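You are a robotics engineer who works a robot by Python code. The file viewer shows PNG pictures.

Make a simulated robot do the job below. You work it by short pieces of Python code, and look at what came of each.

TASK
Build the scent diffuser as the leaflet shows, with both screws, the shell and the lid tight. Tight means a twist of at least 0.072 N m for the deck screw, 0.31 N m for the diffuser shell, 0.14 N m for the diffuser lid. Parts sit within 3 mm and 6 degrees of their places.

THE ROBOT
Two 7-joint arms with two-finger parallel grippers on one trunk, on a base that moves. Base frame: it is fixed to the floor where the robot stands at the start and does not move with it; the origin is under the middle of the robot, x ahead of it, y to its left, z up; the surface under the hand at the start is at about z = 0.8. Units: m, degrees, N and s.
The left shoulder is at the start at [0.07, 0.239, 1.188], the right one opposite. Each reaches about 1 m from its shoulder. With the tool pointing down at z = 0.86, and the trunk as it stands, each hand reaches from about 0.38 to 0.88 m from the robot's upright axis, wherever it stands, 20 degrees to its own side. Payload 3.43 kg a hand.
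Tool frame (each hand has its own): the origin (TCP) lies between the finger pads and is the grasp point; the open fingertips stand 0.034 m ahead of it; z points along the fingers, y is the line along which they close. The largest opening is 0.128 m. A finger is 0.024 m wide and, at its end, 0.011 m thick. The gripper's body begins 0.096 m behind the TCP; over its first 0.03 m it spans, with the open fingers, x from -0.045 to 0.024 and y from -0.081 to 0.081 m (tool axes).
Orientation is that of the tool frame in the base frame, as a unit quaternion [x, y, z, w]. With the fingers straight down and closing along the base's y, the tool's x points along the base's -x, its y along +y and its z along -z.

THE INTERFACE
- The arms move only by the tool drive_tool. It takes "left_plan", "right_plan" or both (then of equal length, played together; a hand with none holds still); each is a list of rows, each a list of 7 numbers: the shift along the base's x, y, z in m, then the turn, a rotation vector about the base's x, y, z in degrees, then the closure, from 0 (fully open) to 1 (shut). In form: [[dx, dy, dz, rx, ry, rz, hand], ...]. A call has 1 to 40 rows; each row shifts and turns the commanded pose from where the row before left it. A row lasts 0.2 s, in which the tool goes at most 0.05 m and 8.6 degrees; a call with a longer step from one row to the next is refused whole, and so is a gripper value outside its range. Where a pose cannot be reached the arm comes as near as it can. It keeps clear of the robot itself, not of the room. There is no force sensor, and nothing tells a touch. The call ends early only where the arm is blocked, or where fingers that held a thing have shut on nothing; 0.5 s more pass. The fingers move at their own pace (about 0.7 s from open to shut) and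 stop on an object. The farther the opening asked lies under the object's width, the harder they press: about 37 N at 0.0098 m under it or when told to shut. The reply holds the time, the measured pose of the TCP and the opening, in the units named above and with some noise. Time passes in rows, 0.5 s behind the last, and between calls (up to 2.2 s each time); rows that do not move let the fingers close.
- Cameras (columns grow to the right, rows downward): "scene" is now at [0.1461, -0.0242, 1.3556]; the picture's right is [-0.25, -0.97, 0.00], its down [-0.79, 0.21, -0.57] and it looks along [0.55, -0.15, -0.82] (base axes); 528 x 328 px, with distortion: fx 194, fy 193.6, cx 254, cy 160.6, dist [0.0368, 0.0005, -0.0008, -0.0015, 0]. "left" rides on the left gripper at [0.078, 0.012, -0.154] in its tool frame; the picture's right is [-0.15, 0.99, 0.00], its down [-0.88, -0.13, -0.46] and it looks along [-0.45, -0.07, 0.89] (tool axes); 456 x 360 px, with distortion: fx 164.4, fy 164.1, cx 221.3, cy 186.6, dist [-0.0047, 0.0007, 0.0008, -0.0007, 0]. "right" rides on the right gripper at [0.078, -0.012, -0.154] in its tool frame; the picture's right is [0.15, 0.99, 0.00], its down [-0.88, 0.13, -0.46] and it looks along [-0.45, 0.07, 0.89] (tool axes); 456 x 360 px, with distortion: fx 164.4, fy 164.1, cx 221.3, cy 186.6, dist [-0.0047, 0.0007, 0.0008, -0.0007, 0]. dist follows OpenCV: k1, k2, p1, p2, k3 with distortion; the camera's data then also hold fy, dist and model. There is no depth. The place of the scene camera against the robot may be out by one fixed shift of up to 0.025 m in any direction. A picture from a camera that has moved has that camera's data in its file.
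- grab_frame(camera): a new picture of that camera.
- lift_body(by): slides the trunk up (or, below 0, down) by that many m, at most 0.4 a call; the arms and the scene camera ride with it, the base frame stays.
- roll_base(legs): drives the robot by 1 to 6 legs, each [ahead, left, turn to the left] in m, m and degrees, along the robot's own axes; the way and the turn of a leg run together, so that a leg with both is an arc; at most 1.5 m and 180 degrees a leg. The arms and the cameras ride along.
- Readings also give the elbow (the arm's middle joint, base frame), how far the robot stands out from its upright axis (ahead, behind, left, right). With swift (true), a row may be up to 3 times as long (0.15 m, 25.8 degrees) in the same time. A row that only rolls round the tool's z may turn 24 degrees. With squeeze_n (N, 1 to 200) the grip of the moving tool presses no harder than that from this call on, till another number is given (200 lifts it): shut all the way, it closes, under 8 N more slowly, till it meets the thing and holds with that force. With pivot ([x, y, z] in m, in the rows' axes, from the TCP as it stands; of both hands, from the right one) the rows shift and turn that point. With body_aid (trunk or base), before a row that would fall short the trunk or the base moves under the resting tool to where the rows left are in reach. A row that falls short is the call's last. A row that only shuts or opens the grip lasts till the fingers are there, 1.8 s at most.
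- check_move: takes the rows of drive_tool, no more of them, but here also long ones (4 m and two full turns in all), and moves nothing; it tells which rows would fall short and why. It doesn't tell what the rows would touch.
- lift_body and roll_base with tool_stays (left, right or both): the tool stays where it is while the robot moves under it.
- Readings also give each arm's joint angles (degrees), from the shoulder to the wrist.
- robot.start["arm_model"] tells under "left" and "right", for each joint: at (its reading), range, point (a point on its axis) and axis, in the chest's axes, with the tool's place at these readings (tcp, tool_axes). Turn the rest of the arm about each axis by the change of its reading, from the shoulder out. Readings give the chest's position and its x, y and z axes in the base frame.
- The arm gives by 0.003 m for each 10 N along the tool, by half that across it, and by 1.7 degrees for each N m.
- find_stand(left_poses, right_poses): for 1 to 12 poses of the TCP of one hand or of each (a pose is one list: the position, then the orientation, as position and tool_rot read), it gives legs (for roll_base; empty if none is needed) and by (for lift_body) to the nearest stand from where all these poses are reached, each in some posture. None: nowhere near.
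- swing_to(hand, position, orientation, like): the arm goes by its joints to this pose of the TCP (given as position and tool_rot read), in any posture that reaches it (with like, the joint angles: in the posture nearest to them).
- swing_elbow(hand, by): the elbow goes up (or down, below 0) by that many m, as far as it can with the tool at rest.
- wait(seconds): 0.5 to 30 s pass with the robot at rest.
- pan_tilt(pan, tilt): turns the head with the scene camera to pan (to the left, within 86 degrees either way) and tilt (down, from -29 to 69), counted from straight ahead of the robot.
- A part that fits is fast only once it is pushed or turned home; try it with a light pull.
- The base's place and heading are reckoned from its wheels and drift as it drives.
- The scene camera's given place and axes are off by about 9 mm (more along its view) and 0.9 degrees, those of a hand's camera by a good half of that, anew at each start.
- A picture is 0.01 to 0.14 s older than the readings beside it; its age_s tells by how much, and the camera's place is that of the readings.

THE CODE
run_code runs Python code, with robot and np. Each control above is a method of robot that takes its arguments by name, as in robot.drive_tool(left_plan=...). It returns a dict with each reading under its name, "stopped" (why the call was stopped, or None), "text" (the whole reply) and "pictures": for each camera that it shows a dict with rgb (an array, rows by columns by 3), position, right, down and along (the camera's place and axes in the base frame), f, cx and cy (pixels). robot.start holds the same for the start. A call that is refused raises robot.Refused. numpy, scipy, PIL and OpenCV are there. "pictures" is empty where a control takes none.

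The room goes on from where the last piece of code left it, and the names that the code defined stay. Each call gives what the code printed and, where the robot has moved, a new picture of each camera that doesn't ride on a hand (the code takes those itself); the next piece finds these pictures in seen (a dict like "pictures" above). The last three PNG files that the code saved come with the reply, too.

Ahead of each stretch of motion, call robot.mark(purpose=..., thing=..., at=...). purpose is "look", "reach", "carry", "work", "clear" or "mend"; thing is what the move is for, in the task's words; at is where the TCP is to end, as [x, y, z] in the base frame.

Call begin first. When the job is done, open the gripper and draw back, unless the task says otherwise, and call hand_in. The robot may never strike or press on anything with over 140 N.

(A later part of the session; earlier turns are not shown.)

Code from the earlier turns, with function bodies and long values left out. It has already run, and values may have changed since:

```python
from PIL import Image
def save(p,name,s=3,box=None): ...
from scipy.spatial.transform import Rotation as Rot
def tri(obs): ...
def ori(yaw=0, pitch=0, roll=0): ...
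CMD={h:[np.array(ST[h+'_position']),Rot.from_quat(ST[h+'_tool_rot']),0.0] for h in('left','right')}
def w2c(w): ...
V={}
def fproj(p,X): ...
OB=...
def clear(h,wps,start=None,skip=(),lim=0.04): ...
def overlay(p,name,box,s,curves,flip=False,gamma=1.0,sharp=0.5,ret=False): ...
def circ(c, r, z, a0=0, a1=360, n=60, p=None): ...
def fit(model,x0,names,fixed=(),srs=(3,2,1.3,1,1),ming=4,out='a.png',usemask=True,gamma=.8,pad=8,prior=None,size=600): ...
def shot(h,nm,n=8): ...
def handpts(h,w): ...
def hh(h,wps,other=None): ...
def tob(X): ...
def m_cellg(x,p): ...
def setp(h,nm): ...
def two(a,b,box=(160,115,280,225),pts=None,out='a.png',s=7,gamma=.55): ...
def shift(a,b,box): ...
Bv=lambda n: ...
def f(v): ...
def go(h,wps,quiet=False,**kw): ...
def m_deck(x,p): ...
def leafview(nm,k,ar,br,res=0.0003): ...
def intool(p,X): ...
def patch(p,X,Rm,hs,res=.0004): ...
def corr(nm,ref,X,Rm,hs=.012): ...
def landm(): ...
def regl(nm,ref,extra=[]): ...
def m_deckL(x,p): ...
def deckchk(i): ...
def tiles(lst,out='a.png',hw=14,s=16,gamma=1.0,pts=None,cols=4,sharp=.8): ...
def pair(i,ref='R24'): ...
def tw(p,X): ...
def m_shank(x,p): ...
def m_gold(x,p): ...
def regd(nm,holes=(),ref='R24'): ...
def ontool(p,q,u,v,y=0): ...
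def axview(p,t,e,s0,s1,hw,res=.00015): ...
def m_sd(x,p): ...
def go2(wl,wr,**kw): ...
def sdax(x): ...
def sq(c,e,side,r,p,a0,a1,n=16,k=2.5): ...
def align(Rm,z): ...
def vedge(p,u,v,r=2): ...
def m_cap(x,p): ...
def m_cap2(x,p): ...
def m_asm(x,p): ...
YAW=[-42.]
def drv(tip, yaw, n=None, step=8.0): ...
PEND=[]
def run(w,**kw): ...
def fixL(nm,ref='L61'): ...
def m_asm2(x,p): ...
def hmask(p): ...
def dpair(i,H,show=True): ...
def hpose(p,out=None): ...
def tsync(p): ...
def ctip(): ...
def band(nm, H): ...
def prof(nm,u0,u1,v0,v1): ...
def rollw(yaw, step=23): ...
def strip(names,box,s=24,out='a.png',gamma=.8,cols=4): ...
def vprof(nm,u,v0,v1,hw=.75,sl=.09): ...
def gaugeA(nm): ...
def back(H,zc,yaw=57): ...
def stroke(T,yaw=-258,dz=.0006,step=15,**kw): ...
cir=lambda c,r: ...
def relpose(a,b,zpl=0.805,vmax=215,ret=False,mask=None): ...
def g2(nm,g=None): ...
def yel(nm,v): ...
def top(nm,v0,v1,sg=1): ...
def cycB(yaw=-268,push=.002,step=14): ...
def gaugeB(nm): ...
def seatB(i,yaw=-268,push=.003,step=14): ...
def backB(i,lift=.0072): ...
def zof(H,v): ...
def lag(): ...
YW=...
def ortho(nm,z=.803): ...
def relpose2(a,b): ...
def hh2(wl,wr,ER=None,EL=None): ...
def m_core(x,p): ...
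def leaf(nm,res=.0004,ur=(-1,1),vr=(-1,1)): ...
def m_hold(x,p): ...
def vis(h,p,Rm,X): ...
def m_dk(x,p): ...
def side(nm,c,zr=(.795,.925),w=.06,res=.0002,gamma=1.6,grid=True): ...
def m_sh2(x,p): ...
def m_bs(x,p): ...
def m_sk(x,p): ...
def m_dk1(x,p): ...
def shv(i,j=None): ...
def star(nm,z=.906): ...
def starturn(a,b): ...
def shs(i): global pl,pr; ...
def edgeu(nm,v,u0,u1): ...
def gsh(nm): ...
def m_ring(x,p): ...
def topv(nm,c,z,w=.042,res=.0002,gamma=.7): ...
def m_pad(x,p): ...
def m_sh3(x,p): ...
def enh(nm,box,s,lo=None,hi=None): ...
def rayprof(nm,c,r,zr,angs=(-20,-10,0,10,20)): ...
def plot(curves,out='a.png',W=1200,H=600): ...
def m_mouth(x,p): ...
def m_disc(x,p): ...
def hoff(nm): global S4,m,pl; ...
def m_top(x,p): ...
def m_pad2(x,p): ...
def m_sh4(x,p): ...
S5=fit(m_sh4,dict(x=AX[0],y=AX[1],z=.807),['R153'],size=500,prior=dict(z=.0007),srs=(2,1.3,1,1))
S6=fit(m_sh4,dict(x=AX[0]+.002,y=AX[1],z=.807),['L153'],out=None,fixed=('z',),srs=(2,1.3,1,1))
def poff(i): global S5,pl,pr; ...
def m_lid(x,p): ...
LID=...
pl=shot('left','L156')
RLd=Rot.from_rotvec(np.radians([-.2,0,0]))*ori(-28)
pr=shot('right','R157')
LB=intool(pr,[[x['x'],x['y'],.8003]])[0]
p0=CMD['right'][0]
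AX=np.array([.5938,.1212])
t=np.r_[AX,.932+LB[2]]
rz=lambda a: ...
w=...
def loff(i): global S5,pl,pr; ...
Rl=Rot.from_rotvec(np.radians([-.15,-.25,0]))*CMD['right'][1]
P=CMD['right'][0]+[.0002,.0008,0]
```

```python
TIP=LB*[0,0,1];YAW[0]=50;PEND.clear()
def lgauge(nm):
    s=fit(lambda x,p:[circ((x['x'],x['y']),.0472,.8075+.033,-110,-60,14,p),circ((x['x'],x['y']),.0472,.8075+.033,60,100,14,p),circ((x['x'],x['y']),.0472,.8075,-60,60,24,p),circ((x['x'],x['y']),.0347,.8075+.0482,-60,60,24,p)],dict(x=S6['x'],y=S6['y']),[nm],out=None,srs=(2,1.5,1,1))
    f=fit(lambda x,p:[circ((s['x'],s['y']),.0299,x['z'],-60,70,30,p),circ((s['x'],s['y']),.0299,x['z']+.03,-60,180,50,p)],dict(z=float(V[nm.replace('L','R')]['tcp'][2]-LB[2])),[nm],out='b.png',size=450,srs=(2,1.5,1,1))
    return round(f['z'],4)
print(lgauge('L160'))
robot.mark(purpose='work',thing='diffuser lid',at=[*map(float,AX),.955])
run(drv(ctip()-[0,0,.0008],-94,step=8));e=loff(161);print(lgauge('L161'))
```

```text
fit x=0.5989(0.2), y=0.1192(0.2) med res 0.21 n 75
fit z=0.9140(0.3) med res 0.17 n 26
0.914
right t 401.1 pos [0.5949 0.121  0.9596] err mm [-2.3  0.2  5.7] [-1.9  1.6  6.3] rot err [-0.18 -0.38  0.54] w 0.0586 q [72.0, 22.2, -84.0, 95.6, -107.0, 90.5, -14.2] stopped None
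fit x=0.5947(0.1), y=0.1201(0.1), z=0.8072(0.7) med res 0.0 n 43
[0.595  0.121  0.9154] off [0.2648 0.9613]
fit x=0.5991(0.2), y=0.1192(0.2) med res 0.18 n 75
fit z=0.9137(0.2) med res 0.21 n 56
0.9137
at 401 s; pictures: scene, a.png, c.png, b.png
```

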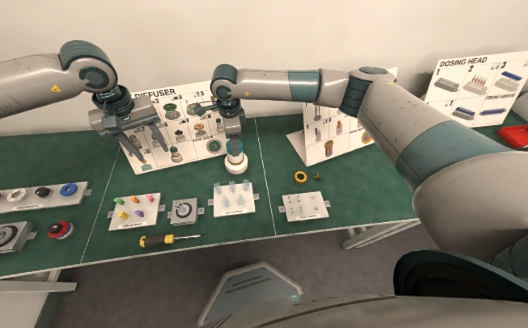

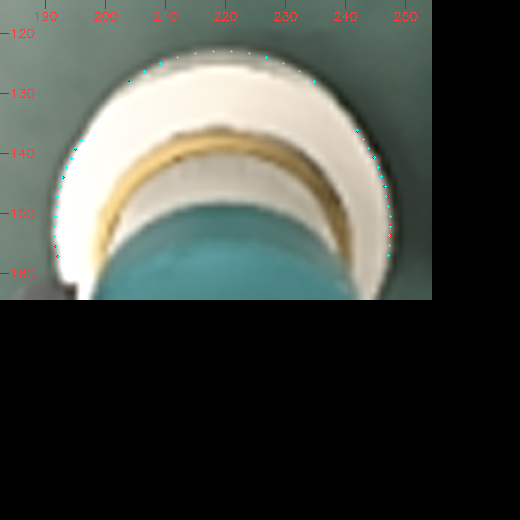

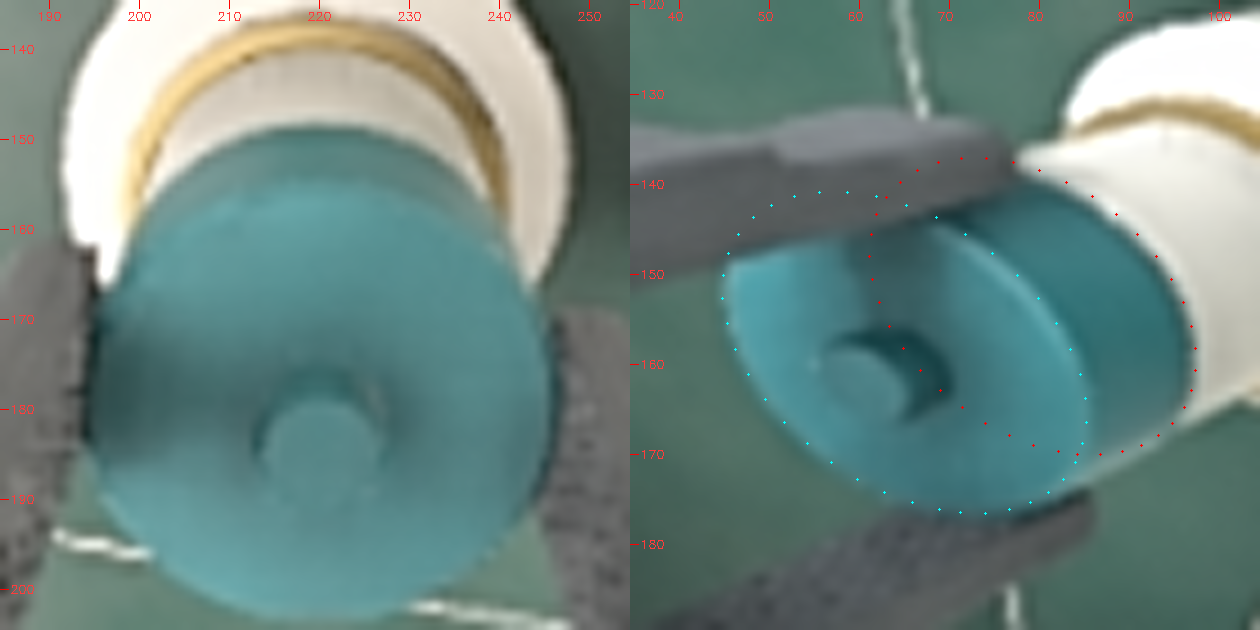

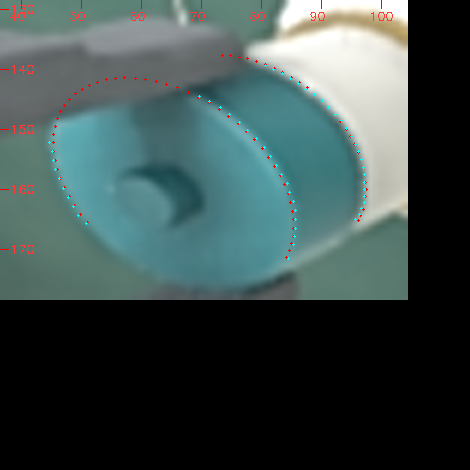

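```python
run(drv(ctip()-[0,0,.0007],-202,step=8));e=loff(162);print(lgauge('L162'))
```

```text
right t 404.3 pos [0.5954 0.1213 0.9585] err mm [-1.6  0.7  5.3] [-0.1  0.9  6.3] rot err [-0.53  0.33  0.74] w 0.0586 q [64.4, 20.6, -73.0, 95.1, -113.5, 99.0, 90.2] stopped None
fit x=0.5946(0.1), y=0.1213(0.1), z=0.8060(0.9) med res 0.02 n 42
[0.5954 0.1211 0.9143] off [ 0.8251 -0.2247]
fit x=0.5991(0.2), y=0.1192(0.2) med res 0.2 n 75
fit z=0.9131(0.2) med res 0.29 n 48
0.9131
at 404 s; pictures: scene, a.png, c.png, b.png
```

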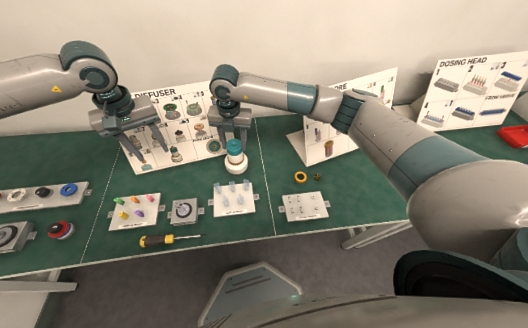

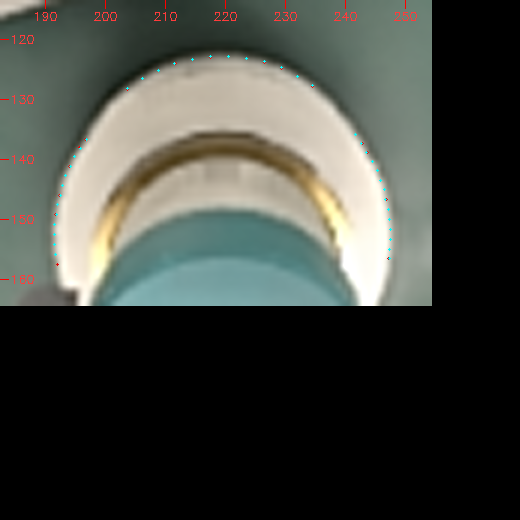

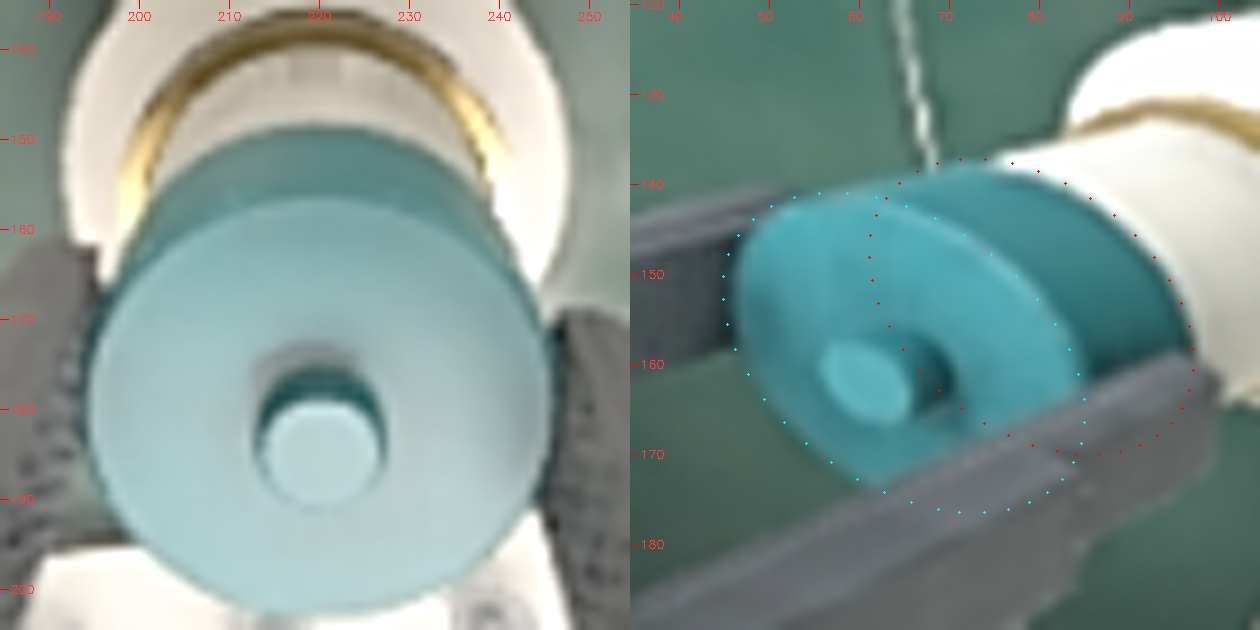

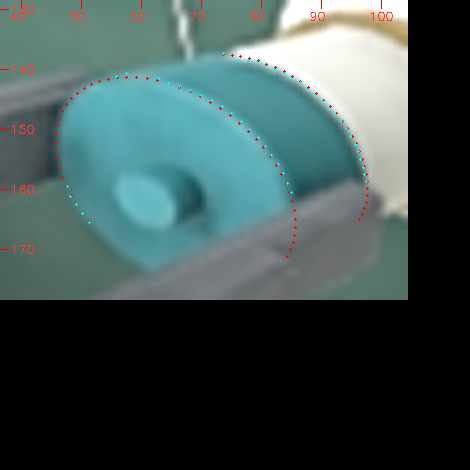

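```python
run(drv(ctip()-[0,0,.0005],-270,step=8));e=loff(163);print(lgauge('L163'))
```

```text
right t 406.5 pos [0.5957 0.1216 0.9575] err mm [-1.1  0.9  4.8] [-2.1 -0.1  5.1] rot err [0.01 0.51 0.53] w 0.0586 q [60.1, 19.3, -66.5, 95.2, -117.6, 103.6, 156.0] stopped None
fit x=0.5956(0.1), y=0.1221(0.1), z=0.8073(0.7) med res 0.01 n 42
[0.5956 0.1215 0.9133] off [-0.0098 -0.6514]
fit x=0.5993(0.2), y=0.1190(0.3) med res 0.2 n 75
fit z=0.9127(0.2) med res 0.2 n 65
0.9127
at 406 s; pictures: scene, a.png, c.png, b.png
```

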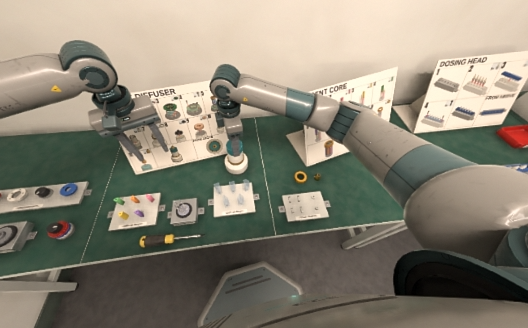

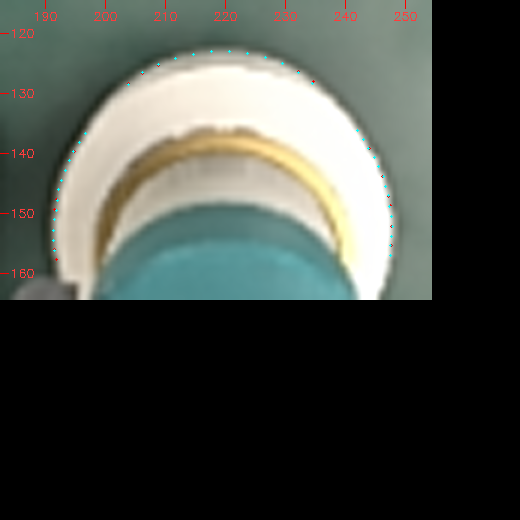

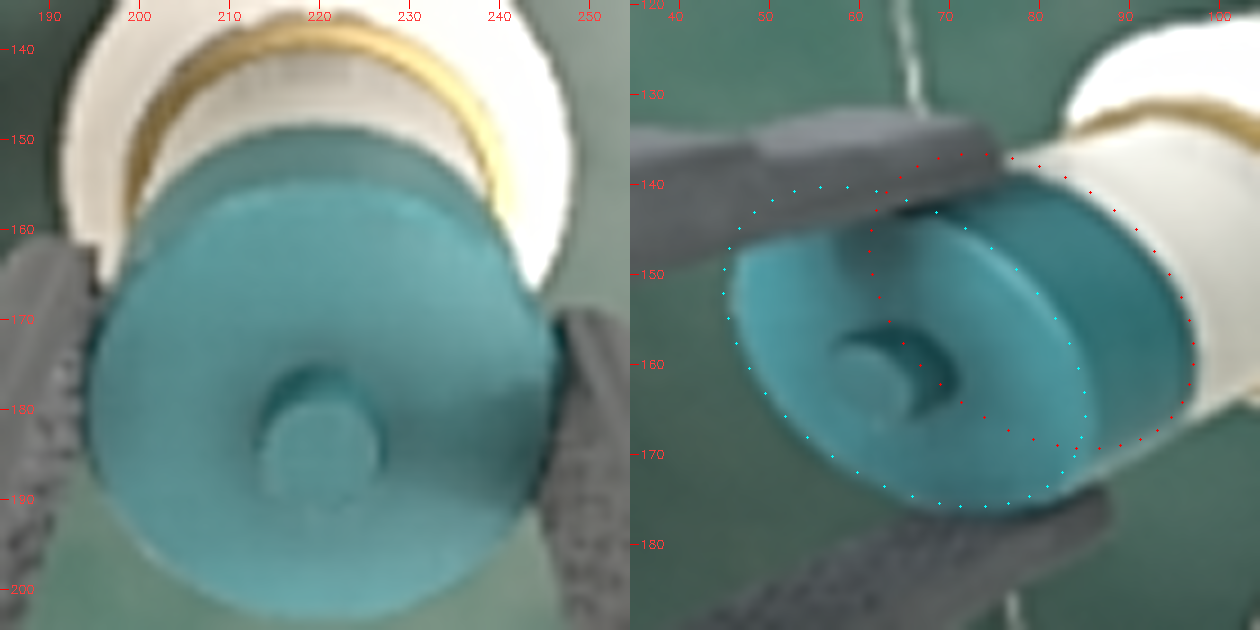

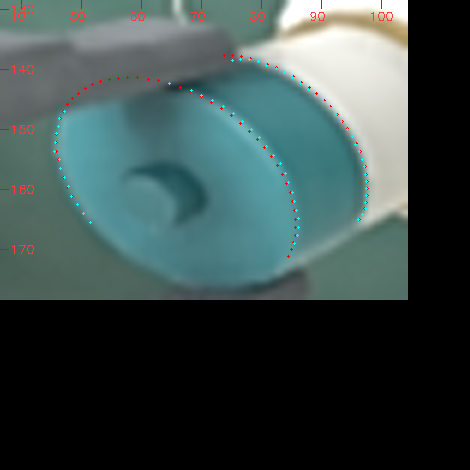

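```python
def regrip(yaw,zf,w=.075):
    R0=CMD['right'][1];d=yaw-YAW[0];n=int(np.ceil(d/23))
    go('right',[dict(p=[*CMD['right'][0][:2],zf],n=1),dict(c=w2c(w),n=1),dict(n=1)]+[dict(R=R0*Rot.from_euler('z',-d*i/n,degrees=True),n=1) for i in range(1,n+1)]);YAW[0]=yaw
print(np.degrees(CMD['right'][1].apply([0,0,1])))
regrip(45,.9572);e=loff(164);print(lgauge('L164'))
x=fit(m_lid,{**LID,'x':S5['x'],'y':S5['y'],'z1':.9432,'z2':.9526},['R164'],fixed=('z1','z2','rs'),size=400);print(intool(pr,[[x['x'],x['y'],.9432]]))
```

```text
[  0.2879   0.0458 -57.295 ]
right t 410.7 pos [0.5948 0.1214 0.9595] err mm [-1.9  0.6  2.3] [-1.6  1.2  2.4] rot err [0.38 0.31 0.49] w 0.0749 q [80.7, 22.3, -96.7, 95.8, -99.9, 80.4, -150.8] stopped None
fit x=0.5953(0.1), y=0.1213(0.1), z=0.8074(0.7) med res 0.09 n 43
[0.5947 0.1215 0.9153] off [-0.634   0.2317]
fit x=0.5991(0.2), y=0.1190(0.3) med res 0.2 n 75
fit z=0.9129(0.2) med res 0.11 n 31
0.9129
fit x=0.5953(0.1), y=0.1211(0.1), r=0.0301(0.1) med res 0.11 n 61
[[-0.0001 -0.0006  0.0163]]
at 411 s; pictures: scene, c.png, b.png, a.png
```

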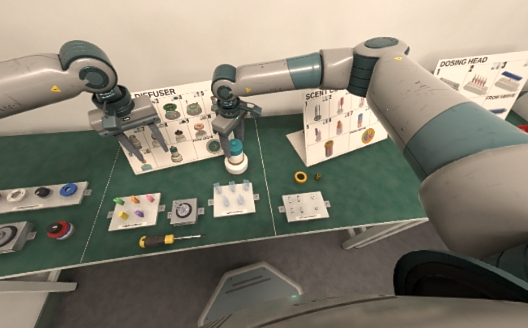

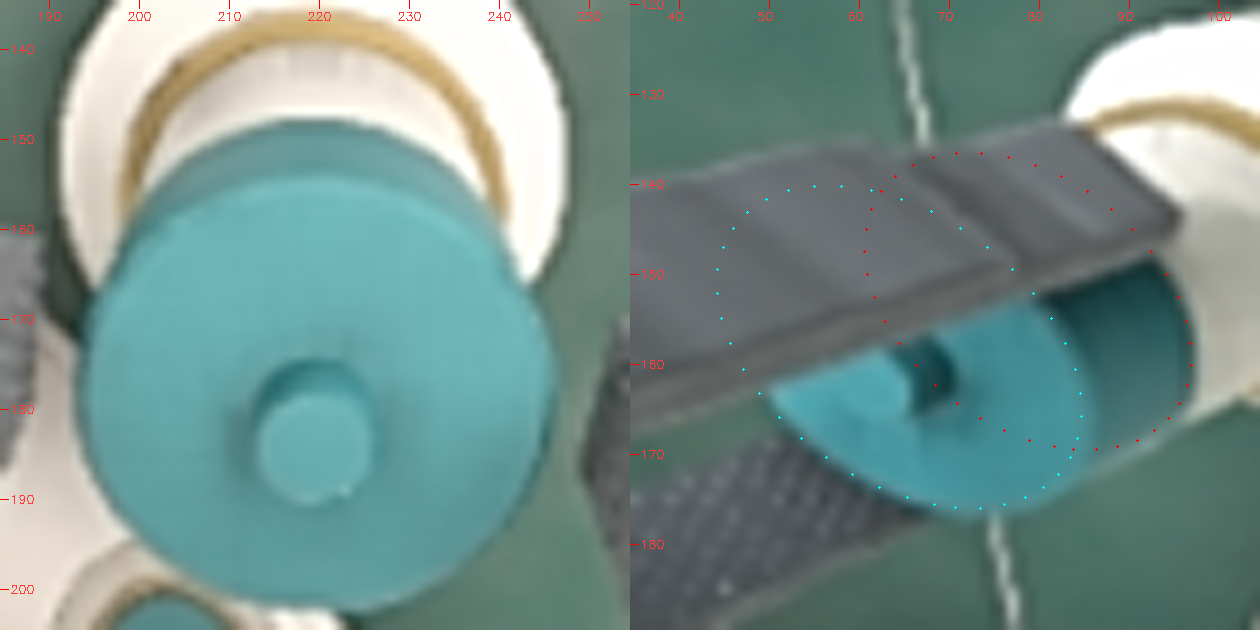

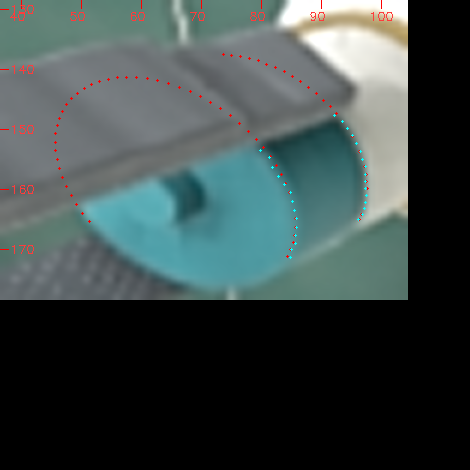

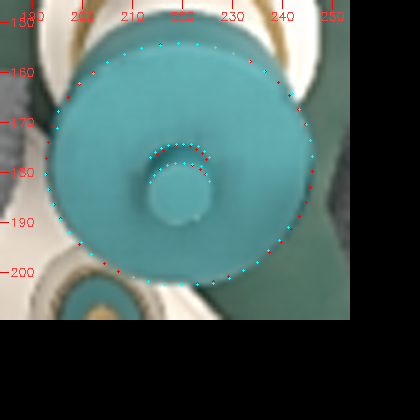

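```python
P=CMD['right'][0]+CMD['right'][1].apply([0,-.0005,0])
go('right',[dict(p=P,c=w2c(.068),n=1),dict(c=1,n=1)],quiet=True);LB=np.array([0,0,.0455]);PEND.clear()
T=ctip()-[0,0,.006];i=165
run(drv(T,45,n=2)+drv(T-[0,0,.0004],-18,step=8));e=loff(i);print(lgauge('L%d'%i));YW[i]=YAW[0];i+=1
while lag()<1.15 and YAW[0]>-265:
    run(drv(ctip()-[0,0,.0003],YAW[0]-42,step=8.5));e=loff(i);print(lgauge('L%d'%i));YW[i]=YAW[0];i+=1
print(YAW,i)
```

```text
right t 414.4 pos [0.5971 0.1215 0.9573] err mm [-0.2  0.9  6.5] [-1.7  0.6  8.1] rot err [0.29 0.13 0.69] w 0.0588 q [77.6, 22.4, -92.4, 95.3, -102.3, 83.8, -89.0] stopped None
fit x=0.5967(0.1), y=0.1212(0.1), z=0.8063(0.9) med res 0.01 n 43
[0.5971 0.1215 0.9118] off [0.3856 0.3571]
fit x=0.5996(0.2), y=0.1194(0.2) med res 0.2 n 75
fit z=0.9121(0.3) med res 0.21 n 43
0.9121
right t 415.9 pos [0.5961 0.121  0.9582] err mm [-1.2  0.3  7.7] [-1.9  0.3  8. ] rot err [ 0.16 -0.22  0.68] w 0.0588 q [75.4, 22.4, -89.2, 95.3, -104.3, 86.4, -47.4] stopped None
fit x=0.5959(0.1), y=0.1206(0.1), z=0.8077(0.7) med res 0.01 n 43
[0.5963 0.1209 0.9127] off [0.3727 0.2651]
fit x=0.5996(0.2), y=0.1195(0.2) med res 0.2 n 75
fit z=0.9116(0.2) med res 0.29 n 70
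0.9116
right t 417.3 pos [0.5975 0.1218 0.958 ] err mm [0.  1.2 7.8] [-1.3  1.   7. ] rot err [ 0.04 -0.4   0.55] w 0.0588 q [73.5, 22.2, -86.6, 95.3, -105.8, 88.6, -5.8] stopped None
fit x=0.5975(0.1), y=0.1218(0.2), z=0.8076(0.7) med res 0.09 n 43
[0.5977 0.1217 0.9125] off [ 0.2178 -0.0848]
fit x=0.5997(0.2), y=0.1195(0.2) med res 0.19 n 75
fit z=0.9113(0.2) med res 0.2 n 53
0.9113
right t 418.8 pos [0.5959 0.1203 0.9559] err mm [-1.6 -0.2  6. ] [-1.5  1.2  6.9] rot err [-0.17 -0.43  0.74] w 0.0588 q [70.7, 22.0, -82.5, 95.2, -108.0, 91.7, 35.0] stopped None
fit x=0.5961(0.1), y=0.1204(0.1), z=0.8053(0.9) med res 0.09 n 43
[0.596  0.1201 0.9104] off [-0.0333 -0.2282]
fit x=0.5997(0.2), y=0.1191(0.2) med res 0.2 n 75
fit z=0.9115(0.3) med res 0.2 n 22
0.9115
right t 420.2 pos [0.5961 0.1219 0.9582] err mm [-1.4  1.7  8.6] [-1.2  1.   8.2] rot err [-0.46 -0.1   1.71] w 0.0588 q [67.6, 21.4, -77.9, 95.1, -110.7, 95.1, 74.7] stopped None
fit x=0.5960(0.1), y=0.1218(0.1), z=0.8075(0.7) med res 0.08 n 42
[0.5961 0.1217 0.9127] off [ 0.0346 -0.0767]
fit x=0.6003(0.2), y=0.1193(0.2) med res 0.2 n 75
fit z=0.9110(0.4) med res 0.3 n 36
0.911
[-186] 170
at 420 s; pictures: scene, a.png, c.png, b.png
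```

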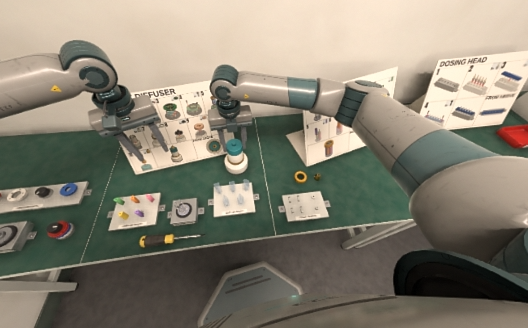

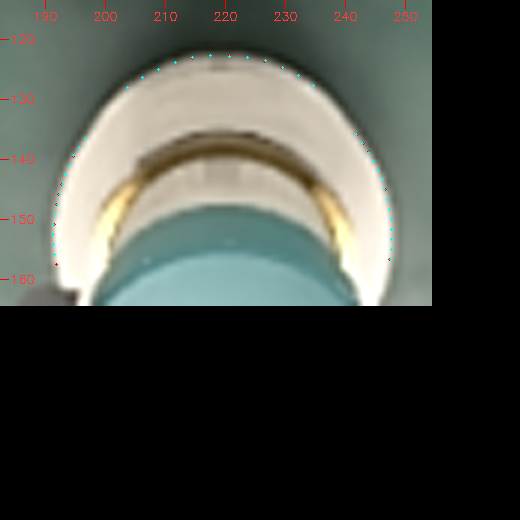

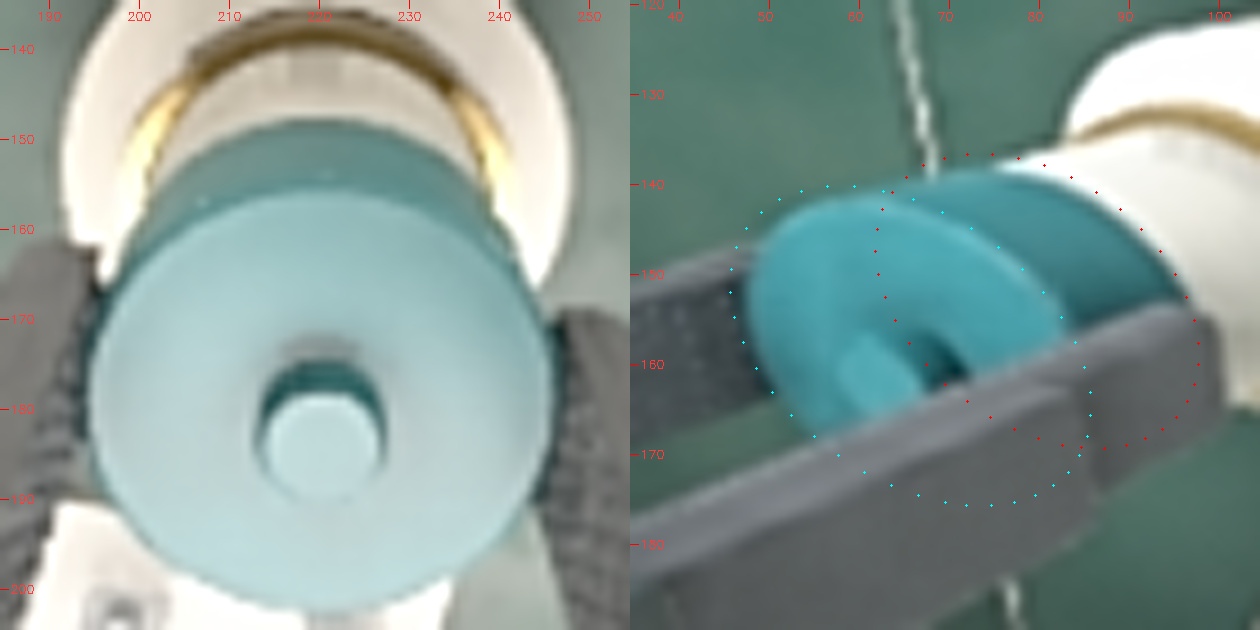

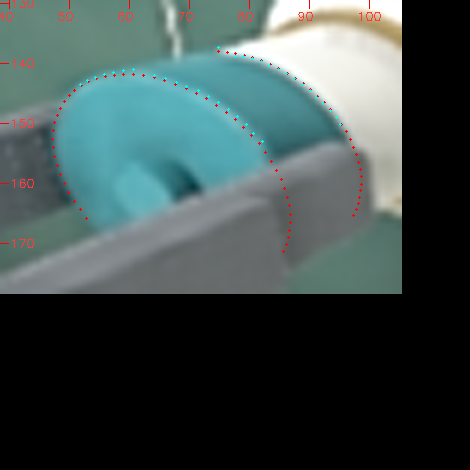

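```python
try: print(relpose2('R168','R169'))
except Exception as ex: print(ex)
X,e=tri([(V['R26'],154.7,53.7),(V['R38'],282.3,110.5),(V['R47'],292.2,64.4),(V['L50'],268,46),(V['R156'],128.8,205.2)]);print(X,np.round(e,4))
def m_noz(x,p):
    c=(x['x'],x['y']);return [circ(c,x['rt'],x['z1'],0,360,20,p),circ(c,x['ri'],x['z1'],0,360,12,p),circ(c,x['r'],x['z0'],-70,70,16,p)]
NOZ=fit(m_noz,dict(x=X[0],y=X[1],z1=X[2],rt=.0062,ri=.0035,r=.0115,z0=.8003),['R26','R38','R47','R118','R156'],fixed=('z0',),size=400,srs=(2,1.3,1,1),ming=2)
Image.fromarray(side('L50',[NOZ['x'],NOZ['y']],zr=(.795,.84),w=.03,res=.0001,gamma=1)).save('b.png')
```

```text
('R168', 'R169', 'extra lag', 0.996, 'sd', 0.076, 28, 0.05)
[ 0.4539 -0.1842  0.8264] [0.0007 0.0007 0.0007 0.001  0.0016]
fit x=0.4533(0.1), y=-0.1840(0.1), z1=0.8268(0.2), rt=0.0062(0.1), ri=0.0038(0.1), r=0.0124(0.1) med res 0.28 n 170
at 420 s; pictures: a.png, b.png
```

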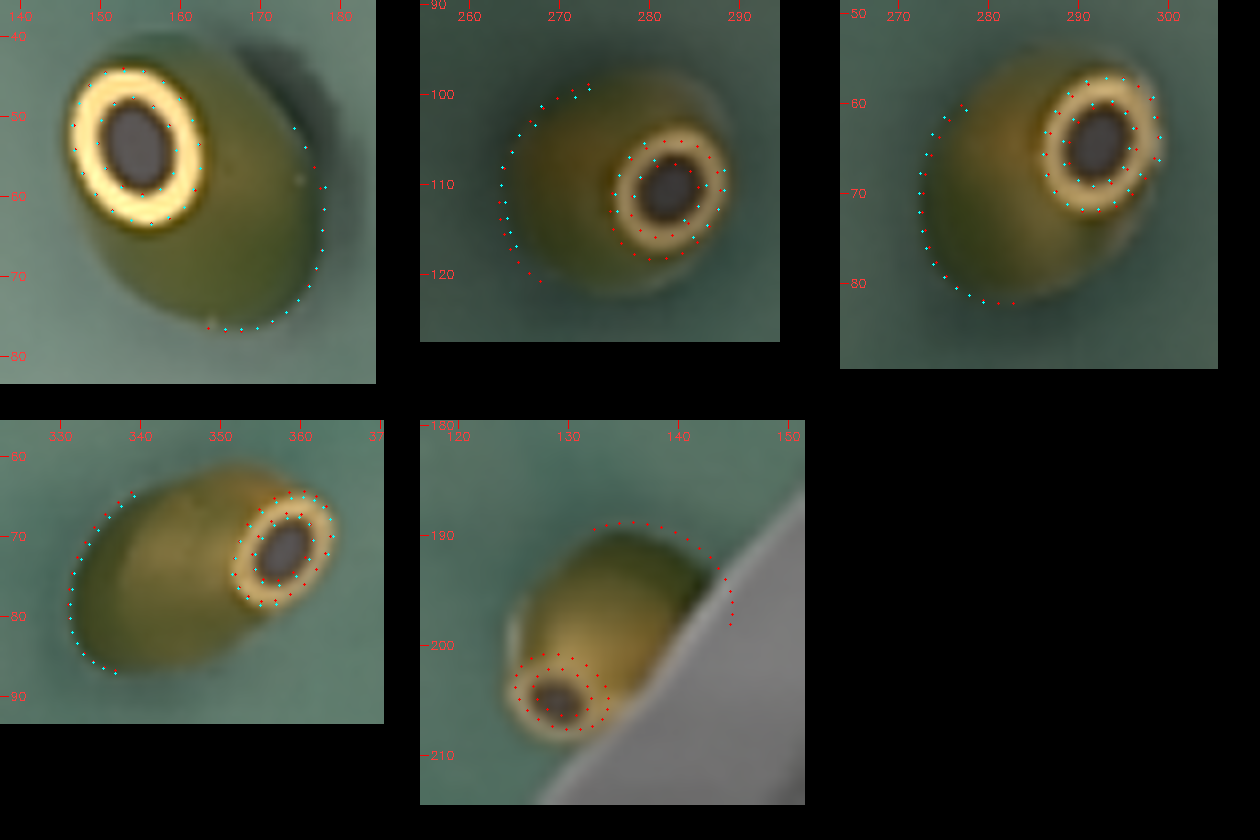

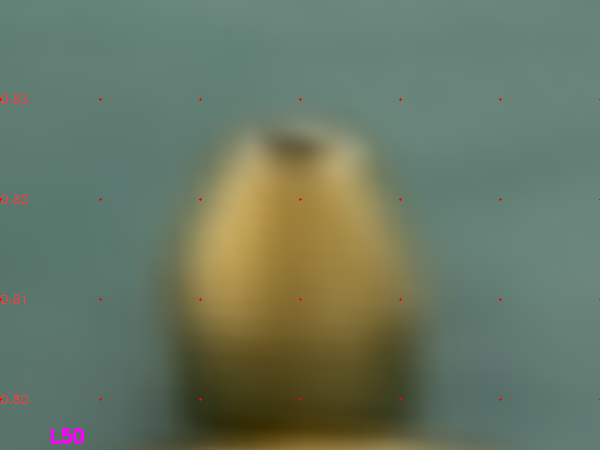

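```python
AX=np.array([.5962,.1217]);OB.pop('lid',None);OB['top']=('c',list(AX),.03,.952);OB['nozzle']=('c',[NOZ['x'],NOZ['y']],.012,.827)
pn=np.array([NOZ['x'],NOZ['y'],.837]);p0=CMD['right'][0];RN=ori(-106)
w=[dict(p=[*p0[:2],.9555],R=Rot.from_euler('z',1.2,degrees=True)*CMD['right'][1],n=2),dict(c=w2c(.076),n=1),dict(p=[*p0[:2],.99],R=ori(-174),n=2),dict(p=[p0[0]-.012,p0[1]-.022,1.005],R=ori(-166),n=1),dict(p=[.50,-.06,.985],R=ori(-128),c=w2c(.05),n=5),dict(p=pn+[.002,.015,.07],R=RN,c=w2c(.044),n=4),dict(p=pn+[0,0,.033],n=2)]
clear('right',w);hh('right',w)
robot.mark(purpose='reach',thing='nozzle',at=[float(v) for v in pn]);go('right',w)
pr=shot('right','R170');pl=shot('left','L170')
x=fit(m_noz,NOZ,['R170'],fixed=('z0','z1','rt','ri'),size=400,ming=2);print(intool(pr,[[x['x'],x['y'],.8003]]));save(pl,'b.png',8,(35,115,145,195))
```

```text
right 17 rows; near: {'neck': (-0.001, 'finger', 0), 'top': (-0.029, 'finger', 0), 'tray': (0.028, 'finger', 16), 'nozzle': (0.014, 'finger', 16), 'leafR': (0.035, 'finger', 16), 'yring': (0.035, 'finger', 16), 'table': (0.036, 'finger', 16)}
hand-hand [0.106 0.105 0.105 0.103 0.105 0.125 0.15  0.182 0.204 0.223 0.249 0.276
 0.305 0.337 0.368 0.379 0.391]
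right t 425.0 pos [ 0.4509 -0.1832  0.871 ] err mm [-2.4  0.8  1. ] [0.1 2.2 0.5] rot err [-0.02 -0.16  0.12] w 0.0437 q [57.1, 65.1, -86.3, 118.6, -115.6, 73.8, -17.5] stopped None
fit x=0.4529(0.1), y=-0.1842(0.1), r=0.0123(0.2) med res 0.09 n 51
[[-0.0005  0.002   0.0707]]
at 425 s; pictures: scene, a.png, b.png
```

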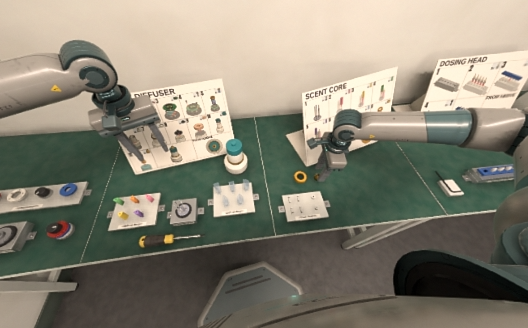

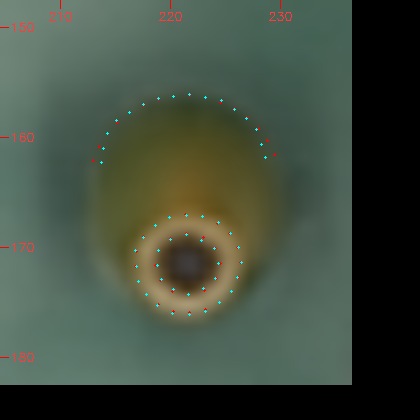

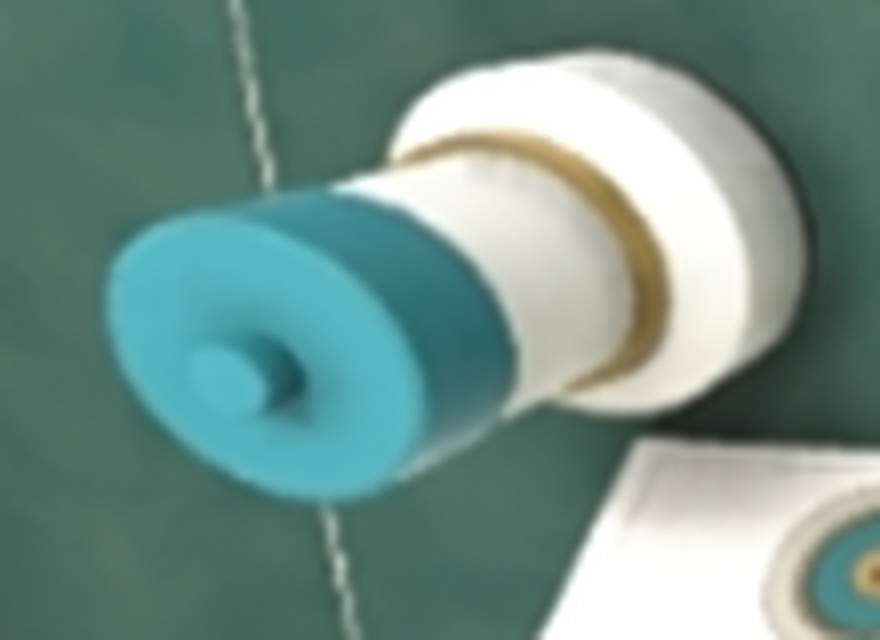

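```python
NOZ.update(x);setp('right','R170');pn=np.array([NOZ['x'],NOZ['y'],.8374])
go('right',[dict(p=pn+[0,0,.01],c=w2c(.04),n=2),dict(p=pn,c=w2c(.035),n=2),dict(n=1),dict(c=1,n=1)],squeeze_n=200)
pr=shot('right','R171')
x=fit(m_noz,NOZ,['R171'],fixed=('z0','z1','rt','ri'),size=400,ming=2);NB=intool(pr,[[x['x'],x['y'],.8003]])[0];print(NB)
```

```text
right t 426.6 pos [ 0.4541 -0.1841  0.8374] err mm [ 1.1  0.  -0. ] [1.8 0.1 0.4] rot err [ 0.08 -0.08  0.36] w 0.0238 q [54.3, 63.3, -87.1, 114.9, -118.0, 70.7, -18.5] stopped None
fit x=0.4544(0.1), y=-0.1840(0.1), r=0.0124(0.2) med res 0.09 n 41
[0.0001 0.0003 0.0371]
at 427 s; pictures: scene, a.png
```

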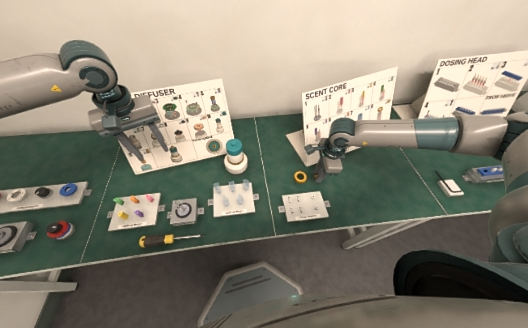

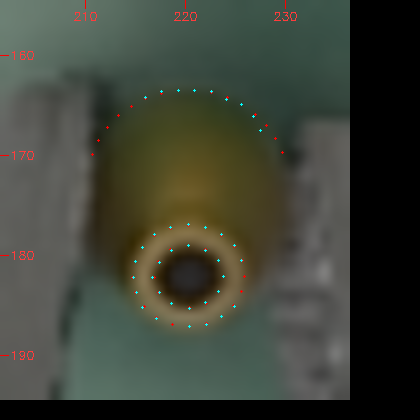

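```python
setp('right','R171');p0=CMD['right'][0];OB.pop('nozzle',None);t=np.r_[AX,.955+NB[2]]
w=[dict(p=p0+[0,.001,.025],n=2),dict(p=[.457,-.15,.915],n=2),dict(p=[.50,-.04,.995],n=4),dict(p=t+[-.012,-.02,.024],n=4),dict(p=t+[0,0,.008],n=2),dict(p=t,n=1)]
clear('right',w);hh('right',w)
robot.mark(purpose='carry',thing='nozzle',at=[*map(float,AX),.9786]);go('right',w)
def noff(i):
    global pr,pl,LT,LL
    pr=shot('right','R%d'%i);pl=shot('left','L%d'%i);fixL('L%d'%i,'L153')
    LT=fit(lambda x,p:[circ((x['x'],x['y']),.0300,x['z'],0,360,60,p)],dict(x=AX[0],y=AX[1],z=.9418),['R%d'%i],size=500,prior=dict(z=.001),srs=(2,1.3,1,1))
    nb=tw(pr,NB)[0];e=nb[:2]-[LT['x'],LT['y']];print(nb,'off',e*1e3,'height',(nb[2]-LT['z'])*1e3)
    LL=fit(lambda x,p:[circ((x['x'],x['y']),.0300,.9415,-60,100,30,p),circ((x['x'],x['y']),.0300,.9115,-60,70,30,p)],dict(x=.600,y=.1195),['L%d'%i],out=None,srs=(2,1.3,1,1))
    d=np.array([LL['x']-LT['x'],LL['y']-LT['y'],.9415-LT['z']])
    Image.fromarray(np.hstack([overlay(pr,None,(195,145,245,195),12,[],gamma=.7,ret=True),overlay(pl,None,(28,135,78,185),12,[fproj(pl,cir(nb+d,.012)[::8]),fproj(pl,cir(nb+d+[0,0,.0265],.0062)[::10])],gamma=.9,ret=True)])).save('c.png');return e
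e=noff(172)
```

```text
right 15 rows; near: {'yring': (0.026, 'finger', 1), 'table': (0.01, 'finger', 0), 'top': (0.006, 'finger', 14)}
hand-hand [0.396 0.392 0.369 0.348 0.317 0.286 0.256 0.227 0.189 0.151 0.115 0.084
 0.076 0.068 0.068]
right t 430.7 pos [0.5963 0.1221 0.9928] err mm [0.1 0.4 0.7] [0.2 1.6 0.7] rot err [-0.16 -0.42  0.35] w 0.0238 q [74.0, 22.4, -82.0, 97.5, -105.1, 93.5, -0.9] stopped None
fit x=0.5973(0.3), y=0.1226(0.3), z=0.9492(1.0) med res 0.1 n 24
[0.5969 0.1221 0.9557] off [-0.3758 -0.5156] height 6.461256613101263
fit x=0.5993(0.2), y=0.1196(0.3) med res 0.32 n 61
at 431 s; pictures: scene, a.png, c.png
```

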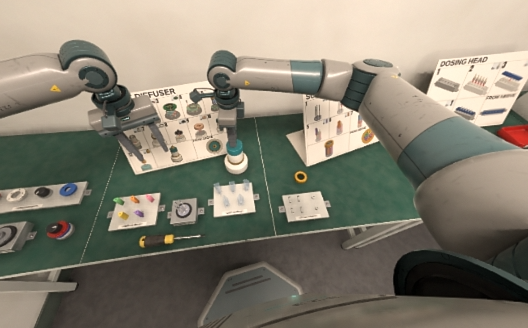

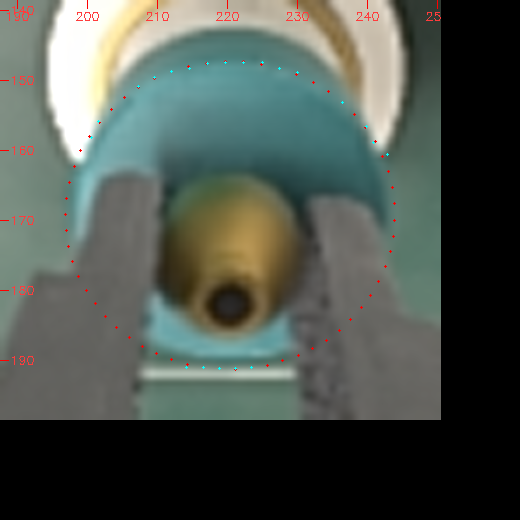

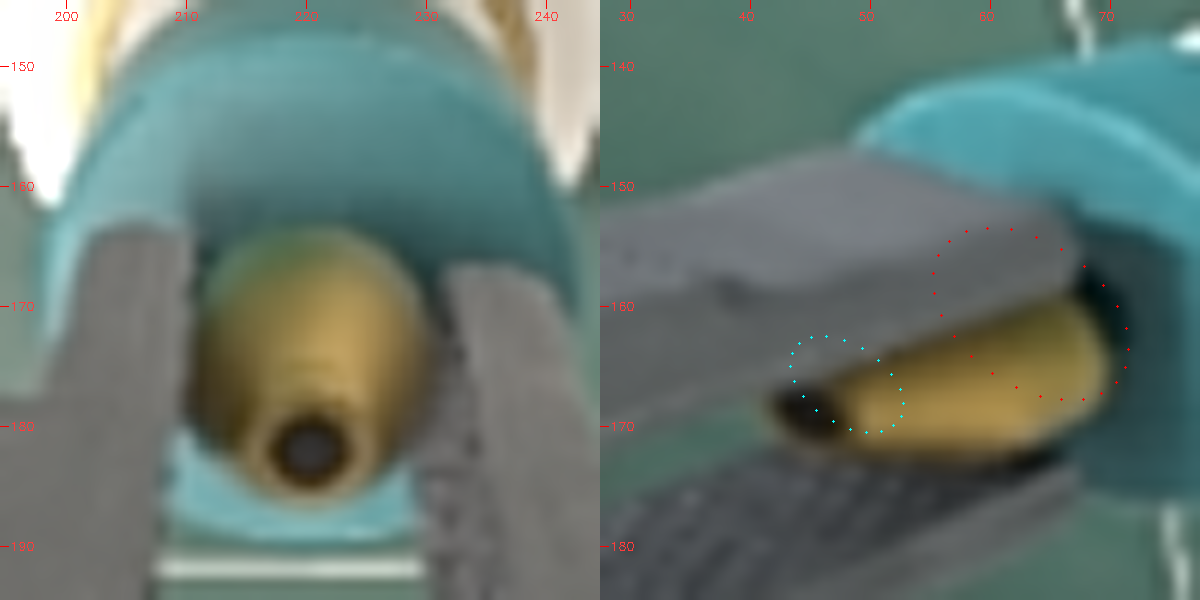

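```python
def m_lid3(x,p):
    c=(x['x'],x['y']);return [circ(c,.0299,x['z']-.030,-60,60,24,p),circ(c,.0299,x['z'],62,95,10,p),circ(c,.0299,x['z'],-95,-62,10,p),circ(c,.0299,x['z'],158,202,10,p),circ(c,.0472,x['z']-.101,50,85,10,p),circ(c,.0472,x['z']-.101,-85,-50,10,p)]
def noff(i,new=True):
    global pr,pl,LT,LL
    if new: pr=shot('right','R%d'%i);pl=shot('left','L%d'%i);fixL('L%d'%i,'L153')
    LT=fit(m_lid3,dict(x=LT['x'],y=LT['y'],z=.942),['R%d'%i],size=500,prior=dict(z=.001),srs=(1,1,.8,.8),usemask=False)
    nb=tw(pr,NB)[0];e=nb[:2]-[LT['x'],LT['y']];print(nb,'off',e*1e3,'height',(nb[2]-LT['z'])*1e3)
    LL=fit(lambda x,p:[circ((x['x'],x['y']),.0300,.9415,-100,20,30,p),circ((x['x'],x['y']),.0300,.9115,-60,70,30,p)],dict(x=.600,y=.1195),['L%d'%i],out='b.png',size=400,srs=(2,1.3,1,1))
    d=np.array([LL['x']-LT['x'],LL['y']-LT['y'],.9415-LT['z']])
    Image.fromarray(np.hstack([overlay(pr,None,(195,145,245,195),12,[],gamma=.7,ret=True),overlay(pl,None,(28,135,78,185),12,[fproj(pl,cir(nb+d,.012)[::8]),fproj(pl,cir(nb+d+[0,0,.0265],.0062)[::10])],gamma=.9,ret=True)])).save('c.png');return e
LT.update(x=.5972,y=.1222);e=noff(172,False)
```

```text
fit x=0.5973(0.1), y=0.1205(0.2), z=0.9412(0.6) med res 0.12 n 73
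[0.5969 0.1221 0.9557] off [-0.3826  1.6121] height 14.473558216106074
fit x=0.6005(0.2), y=0.1195(0.2) med res 0.26 n 56
at 431 s; pictures: a.png, b.png, c.png
```

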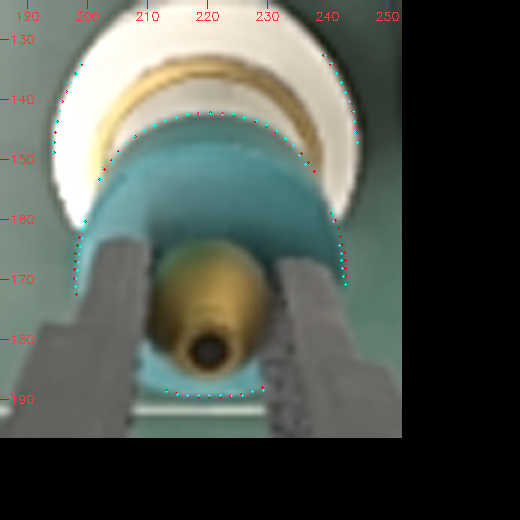

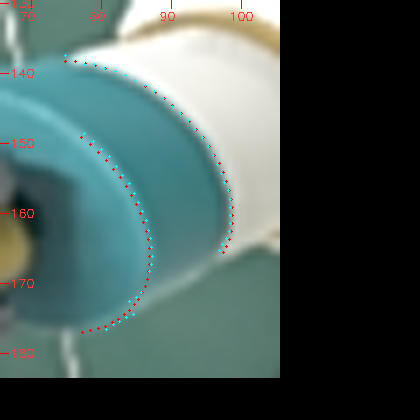

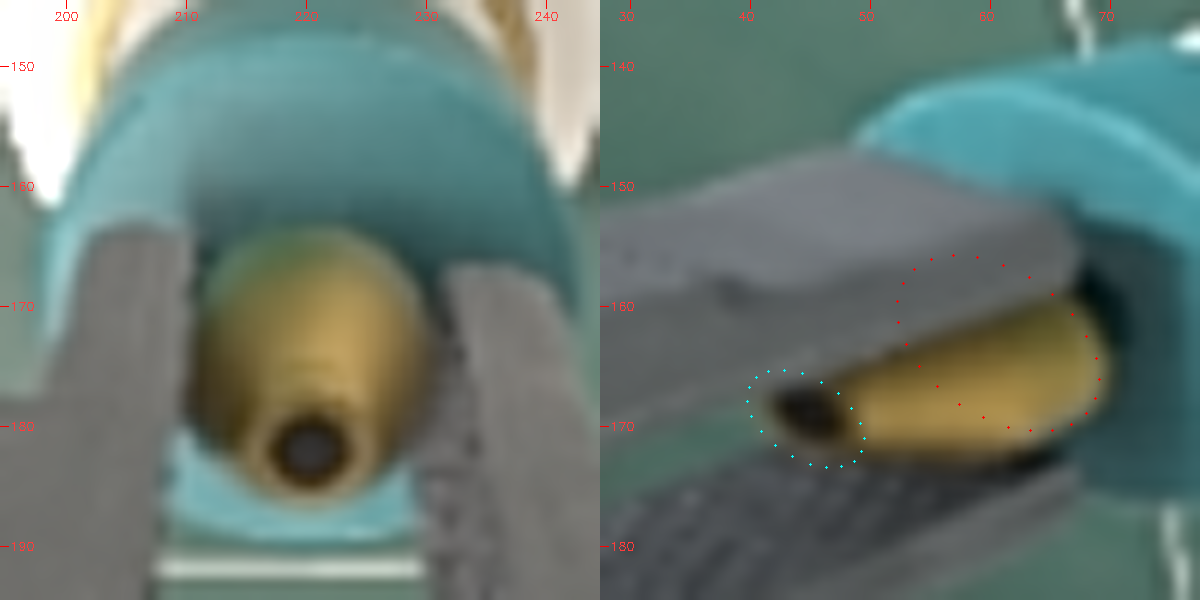

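```python
P=CMD['right'][0]+[.0004,-.0016,-.003]
go('right',[dict(p=P,n=2)]);e=noff(173)
```

```text
right t 431.5 pos [0.5948 0.1201 0.9893] err mm [-1.8  0.   0.2] [-1.   0.1  1. ] rot err [-0.19 -0.35  0.34] w 0.0238 q [73.8, 22.6, -82.1, 97.4, -105.3, 93.2, -1.1] stopped None
fit x=0.5954(0.1), y=0.1210(0.2), z=0.9407(0.5) med res 0.1 n 72
[0.5954 0.1201 0.9522] off [-0.0873 -0.8824] height 11.48220864610272
fit x=0.6008(0.2), y=0.1199(0.2) med res 0.2 n 56
at 431 s; pictures: scene, a.png, b.png, c.png
```

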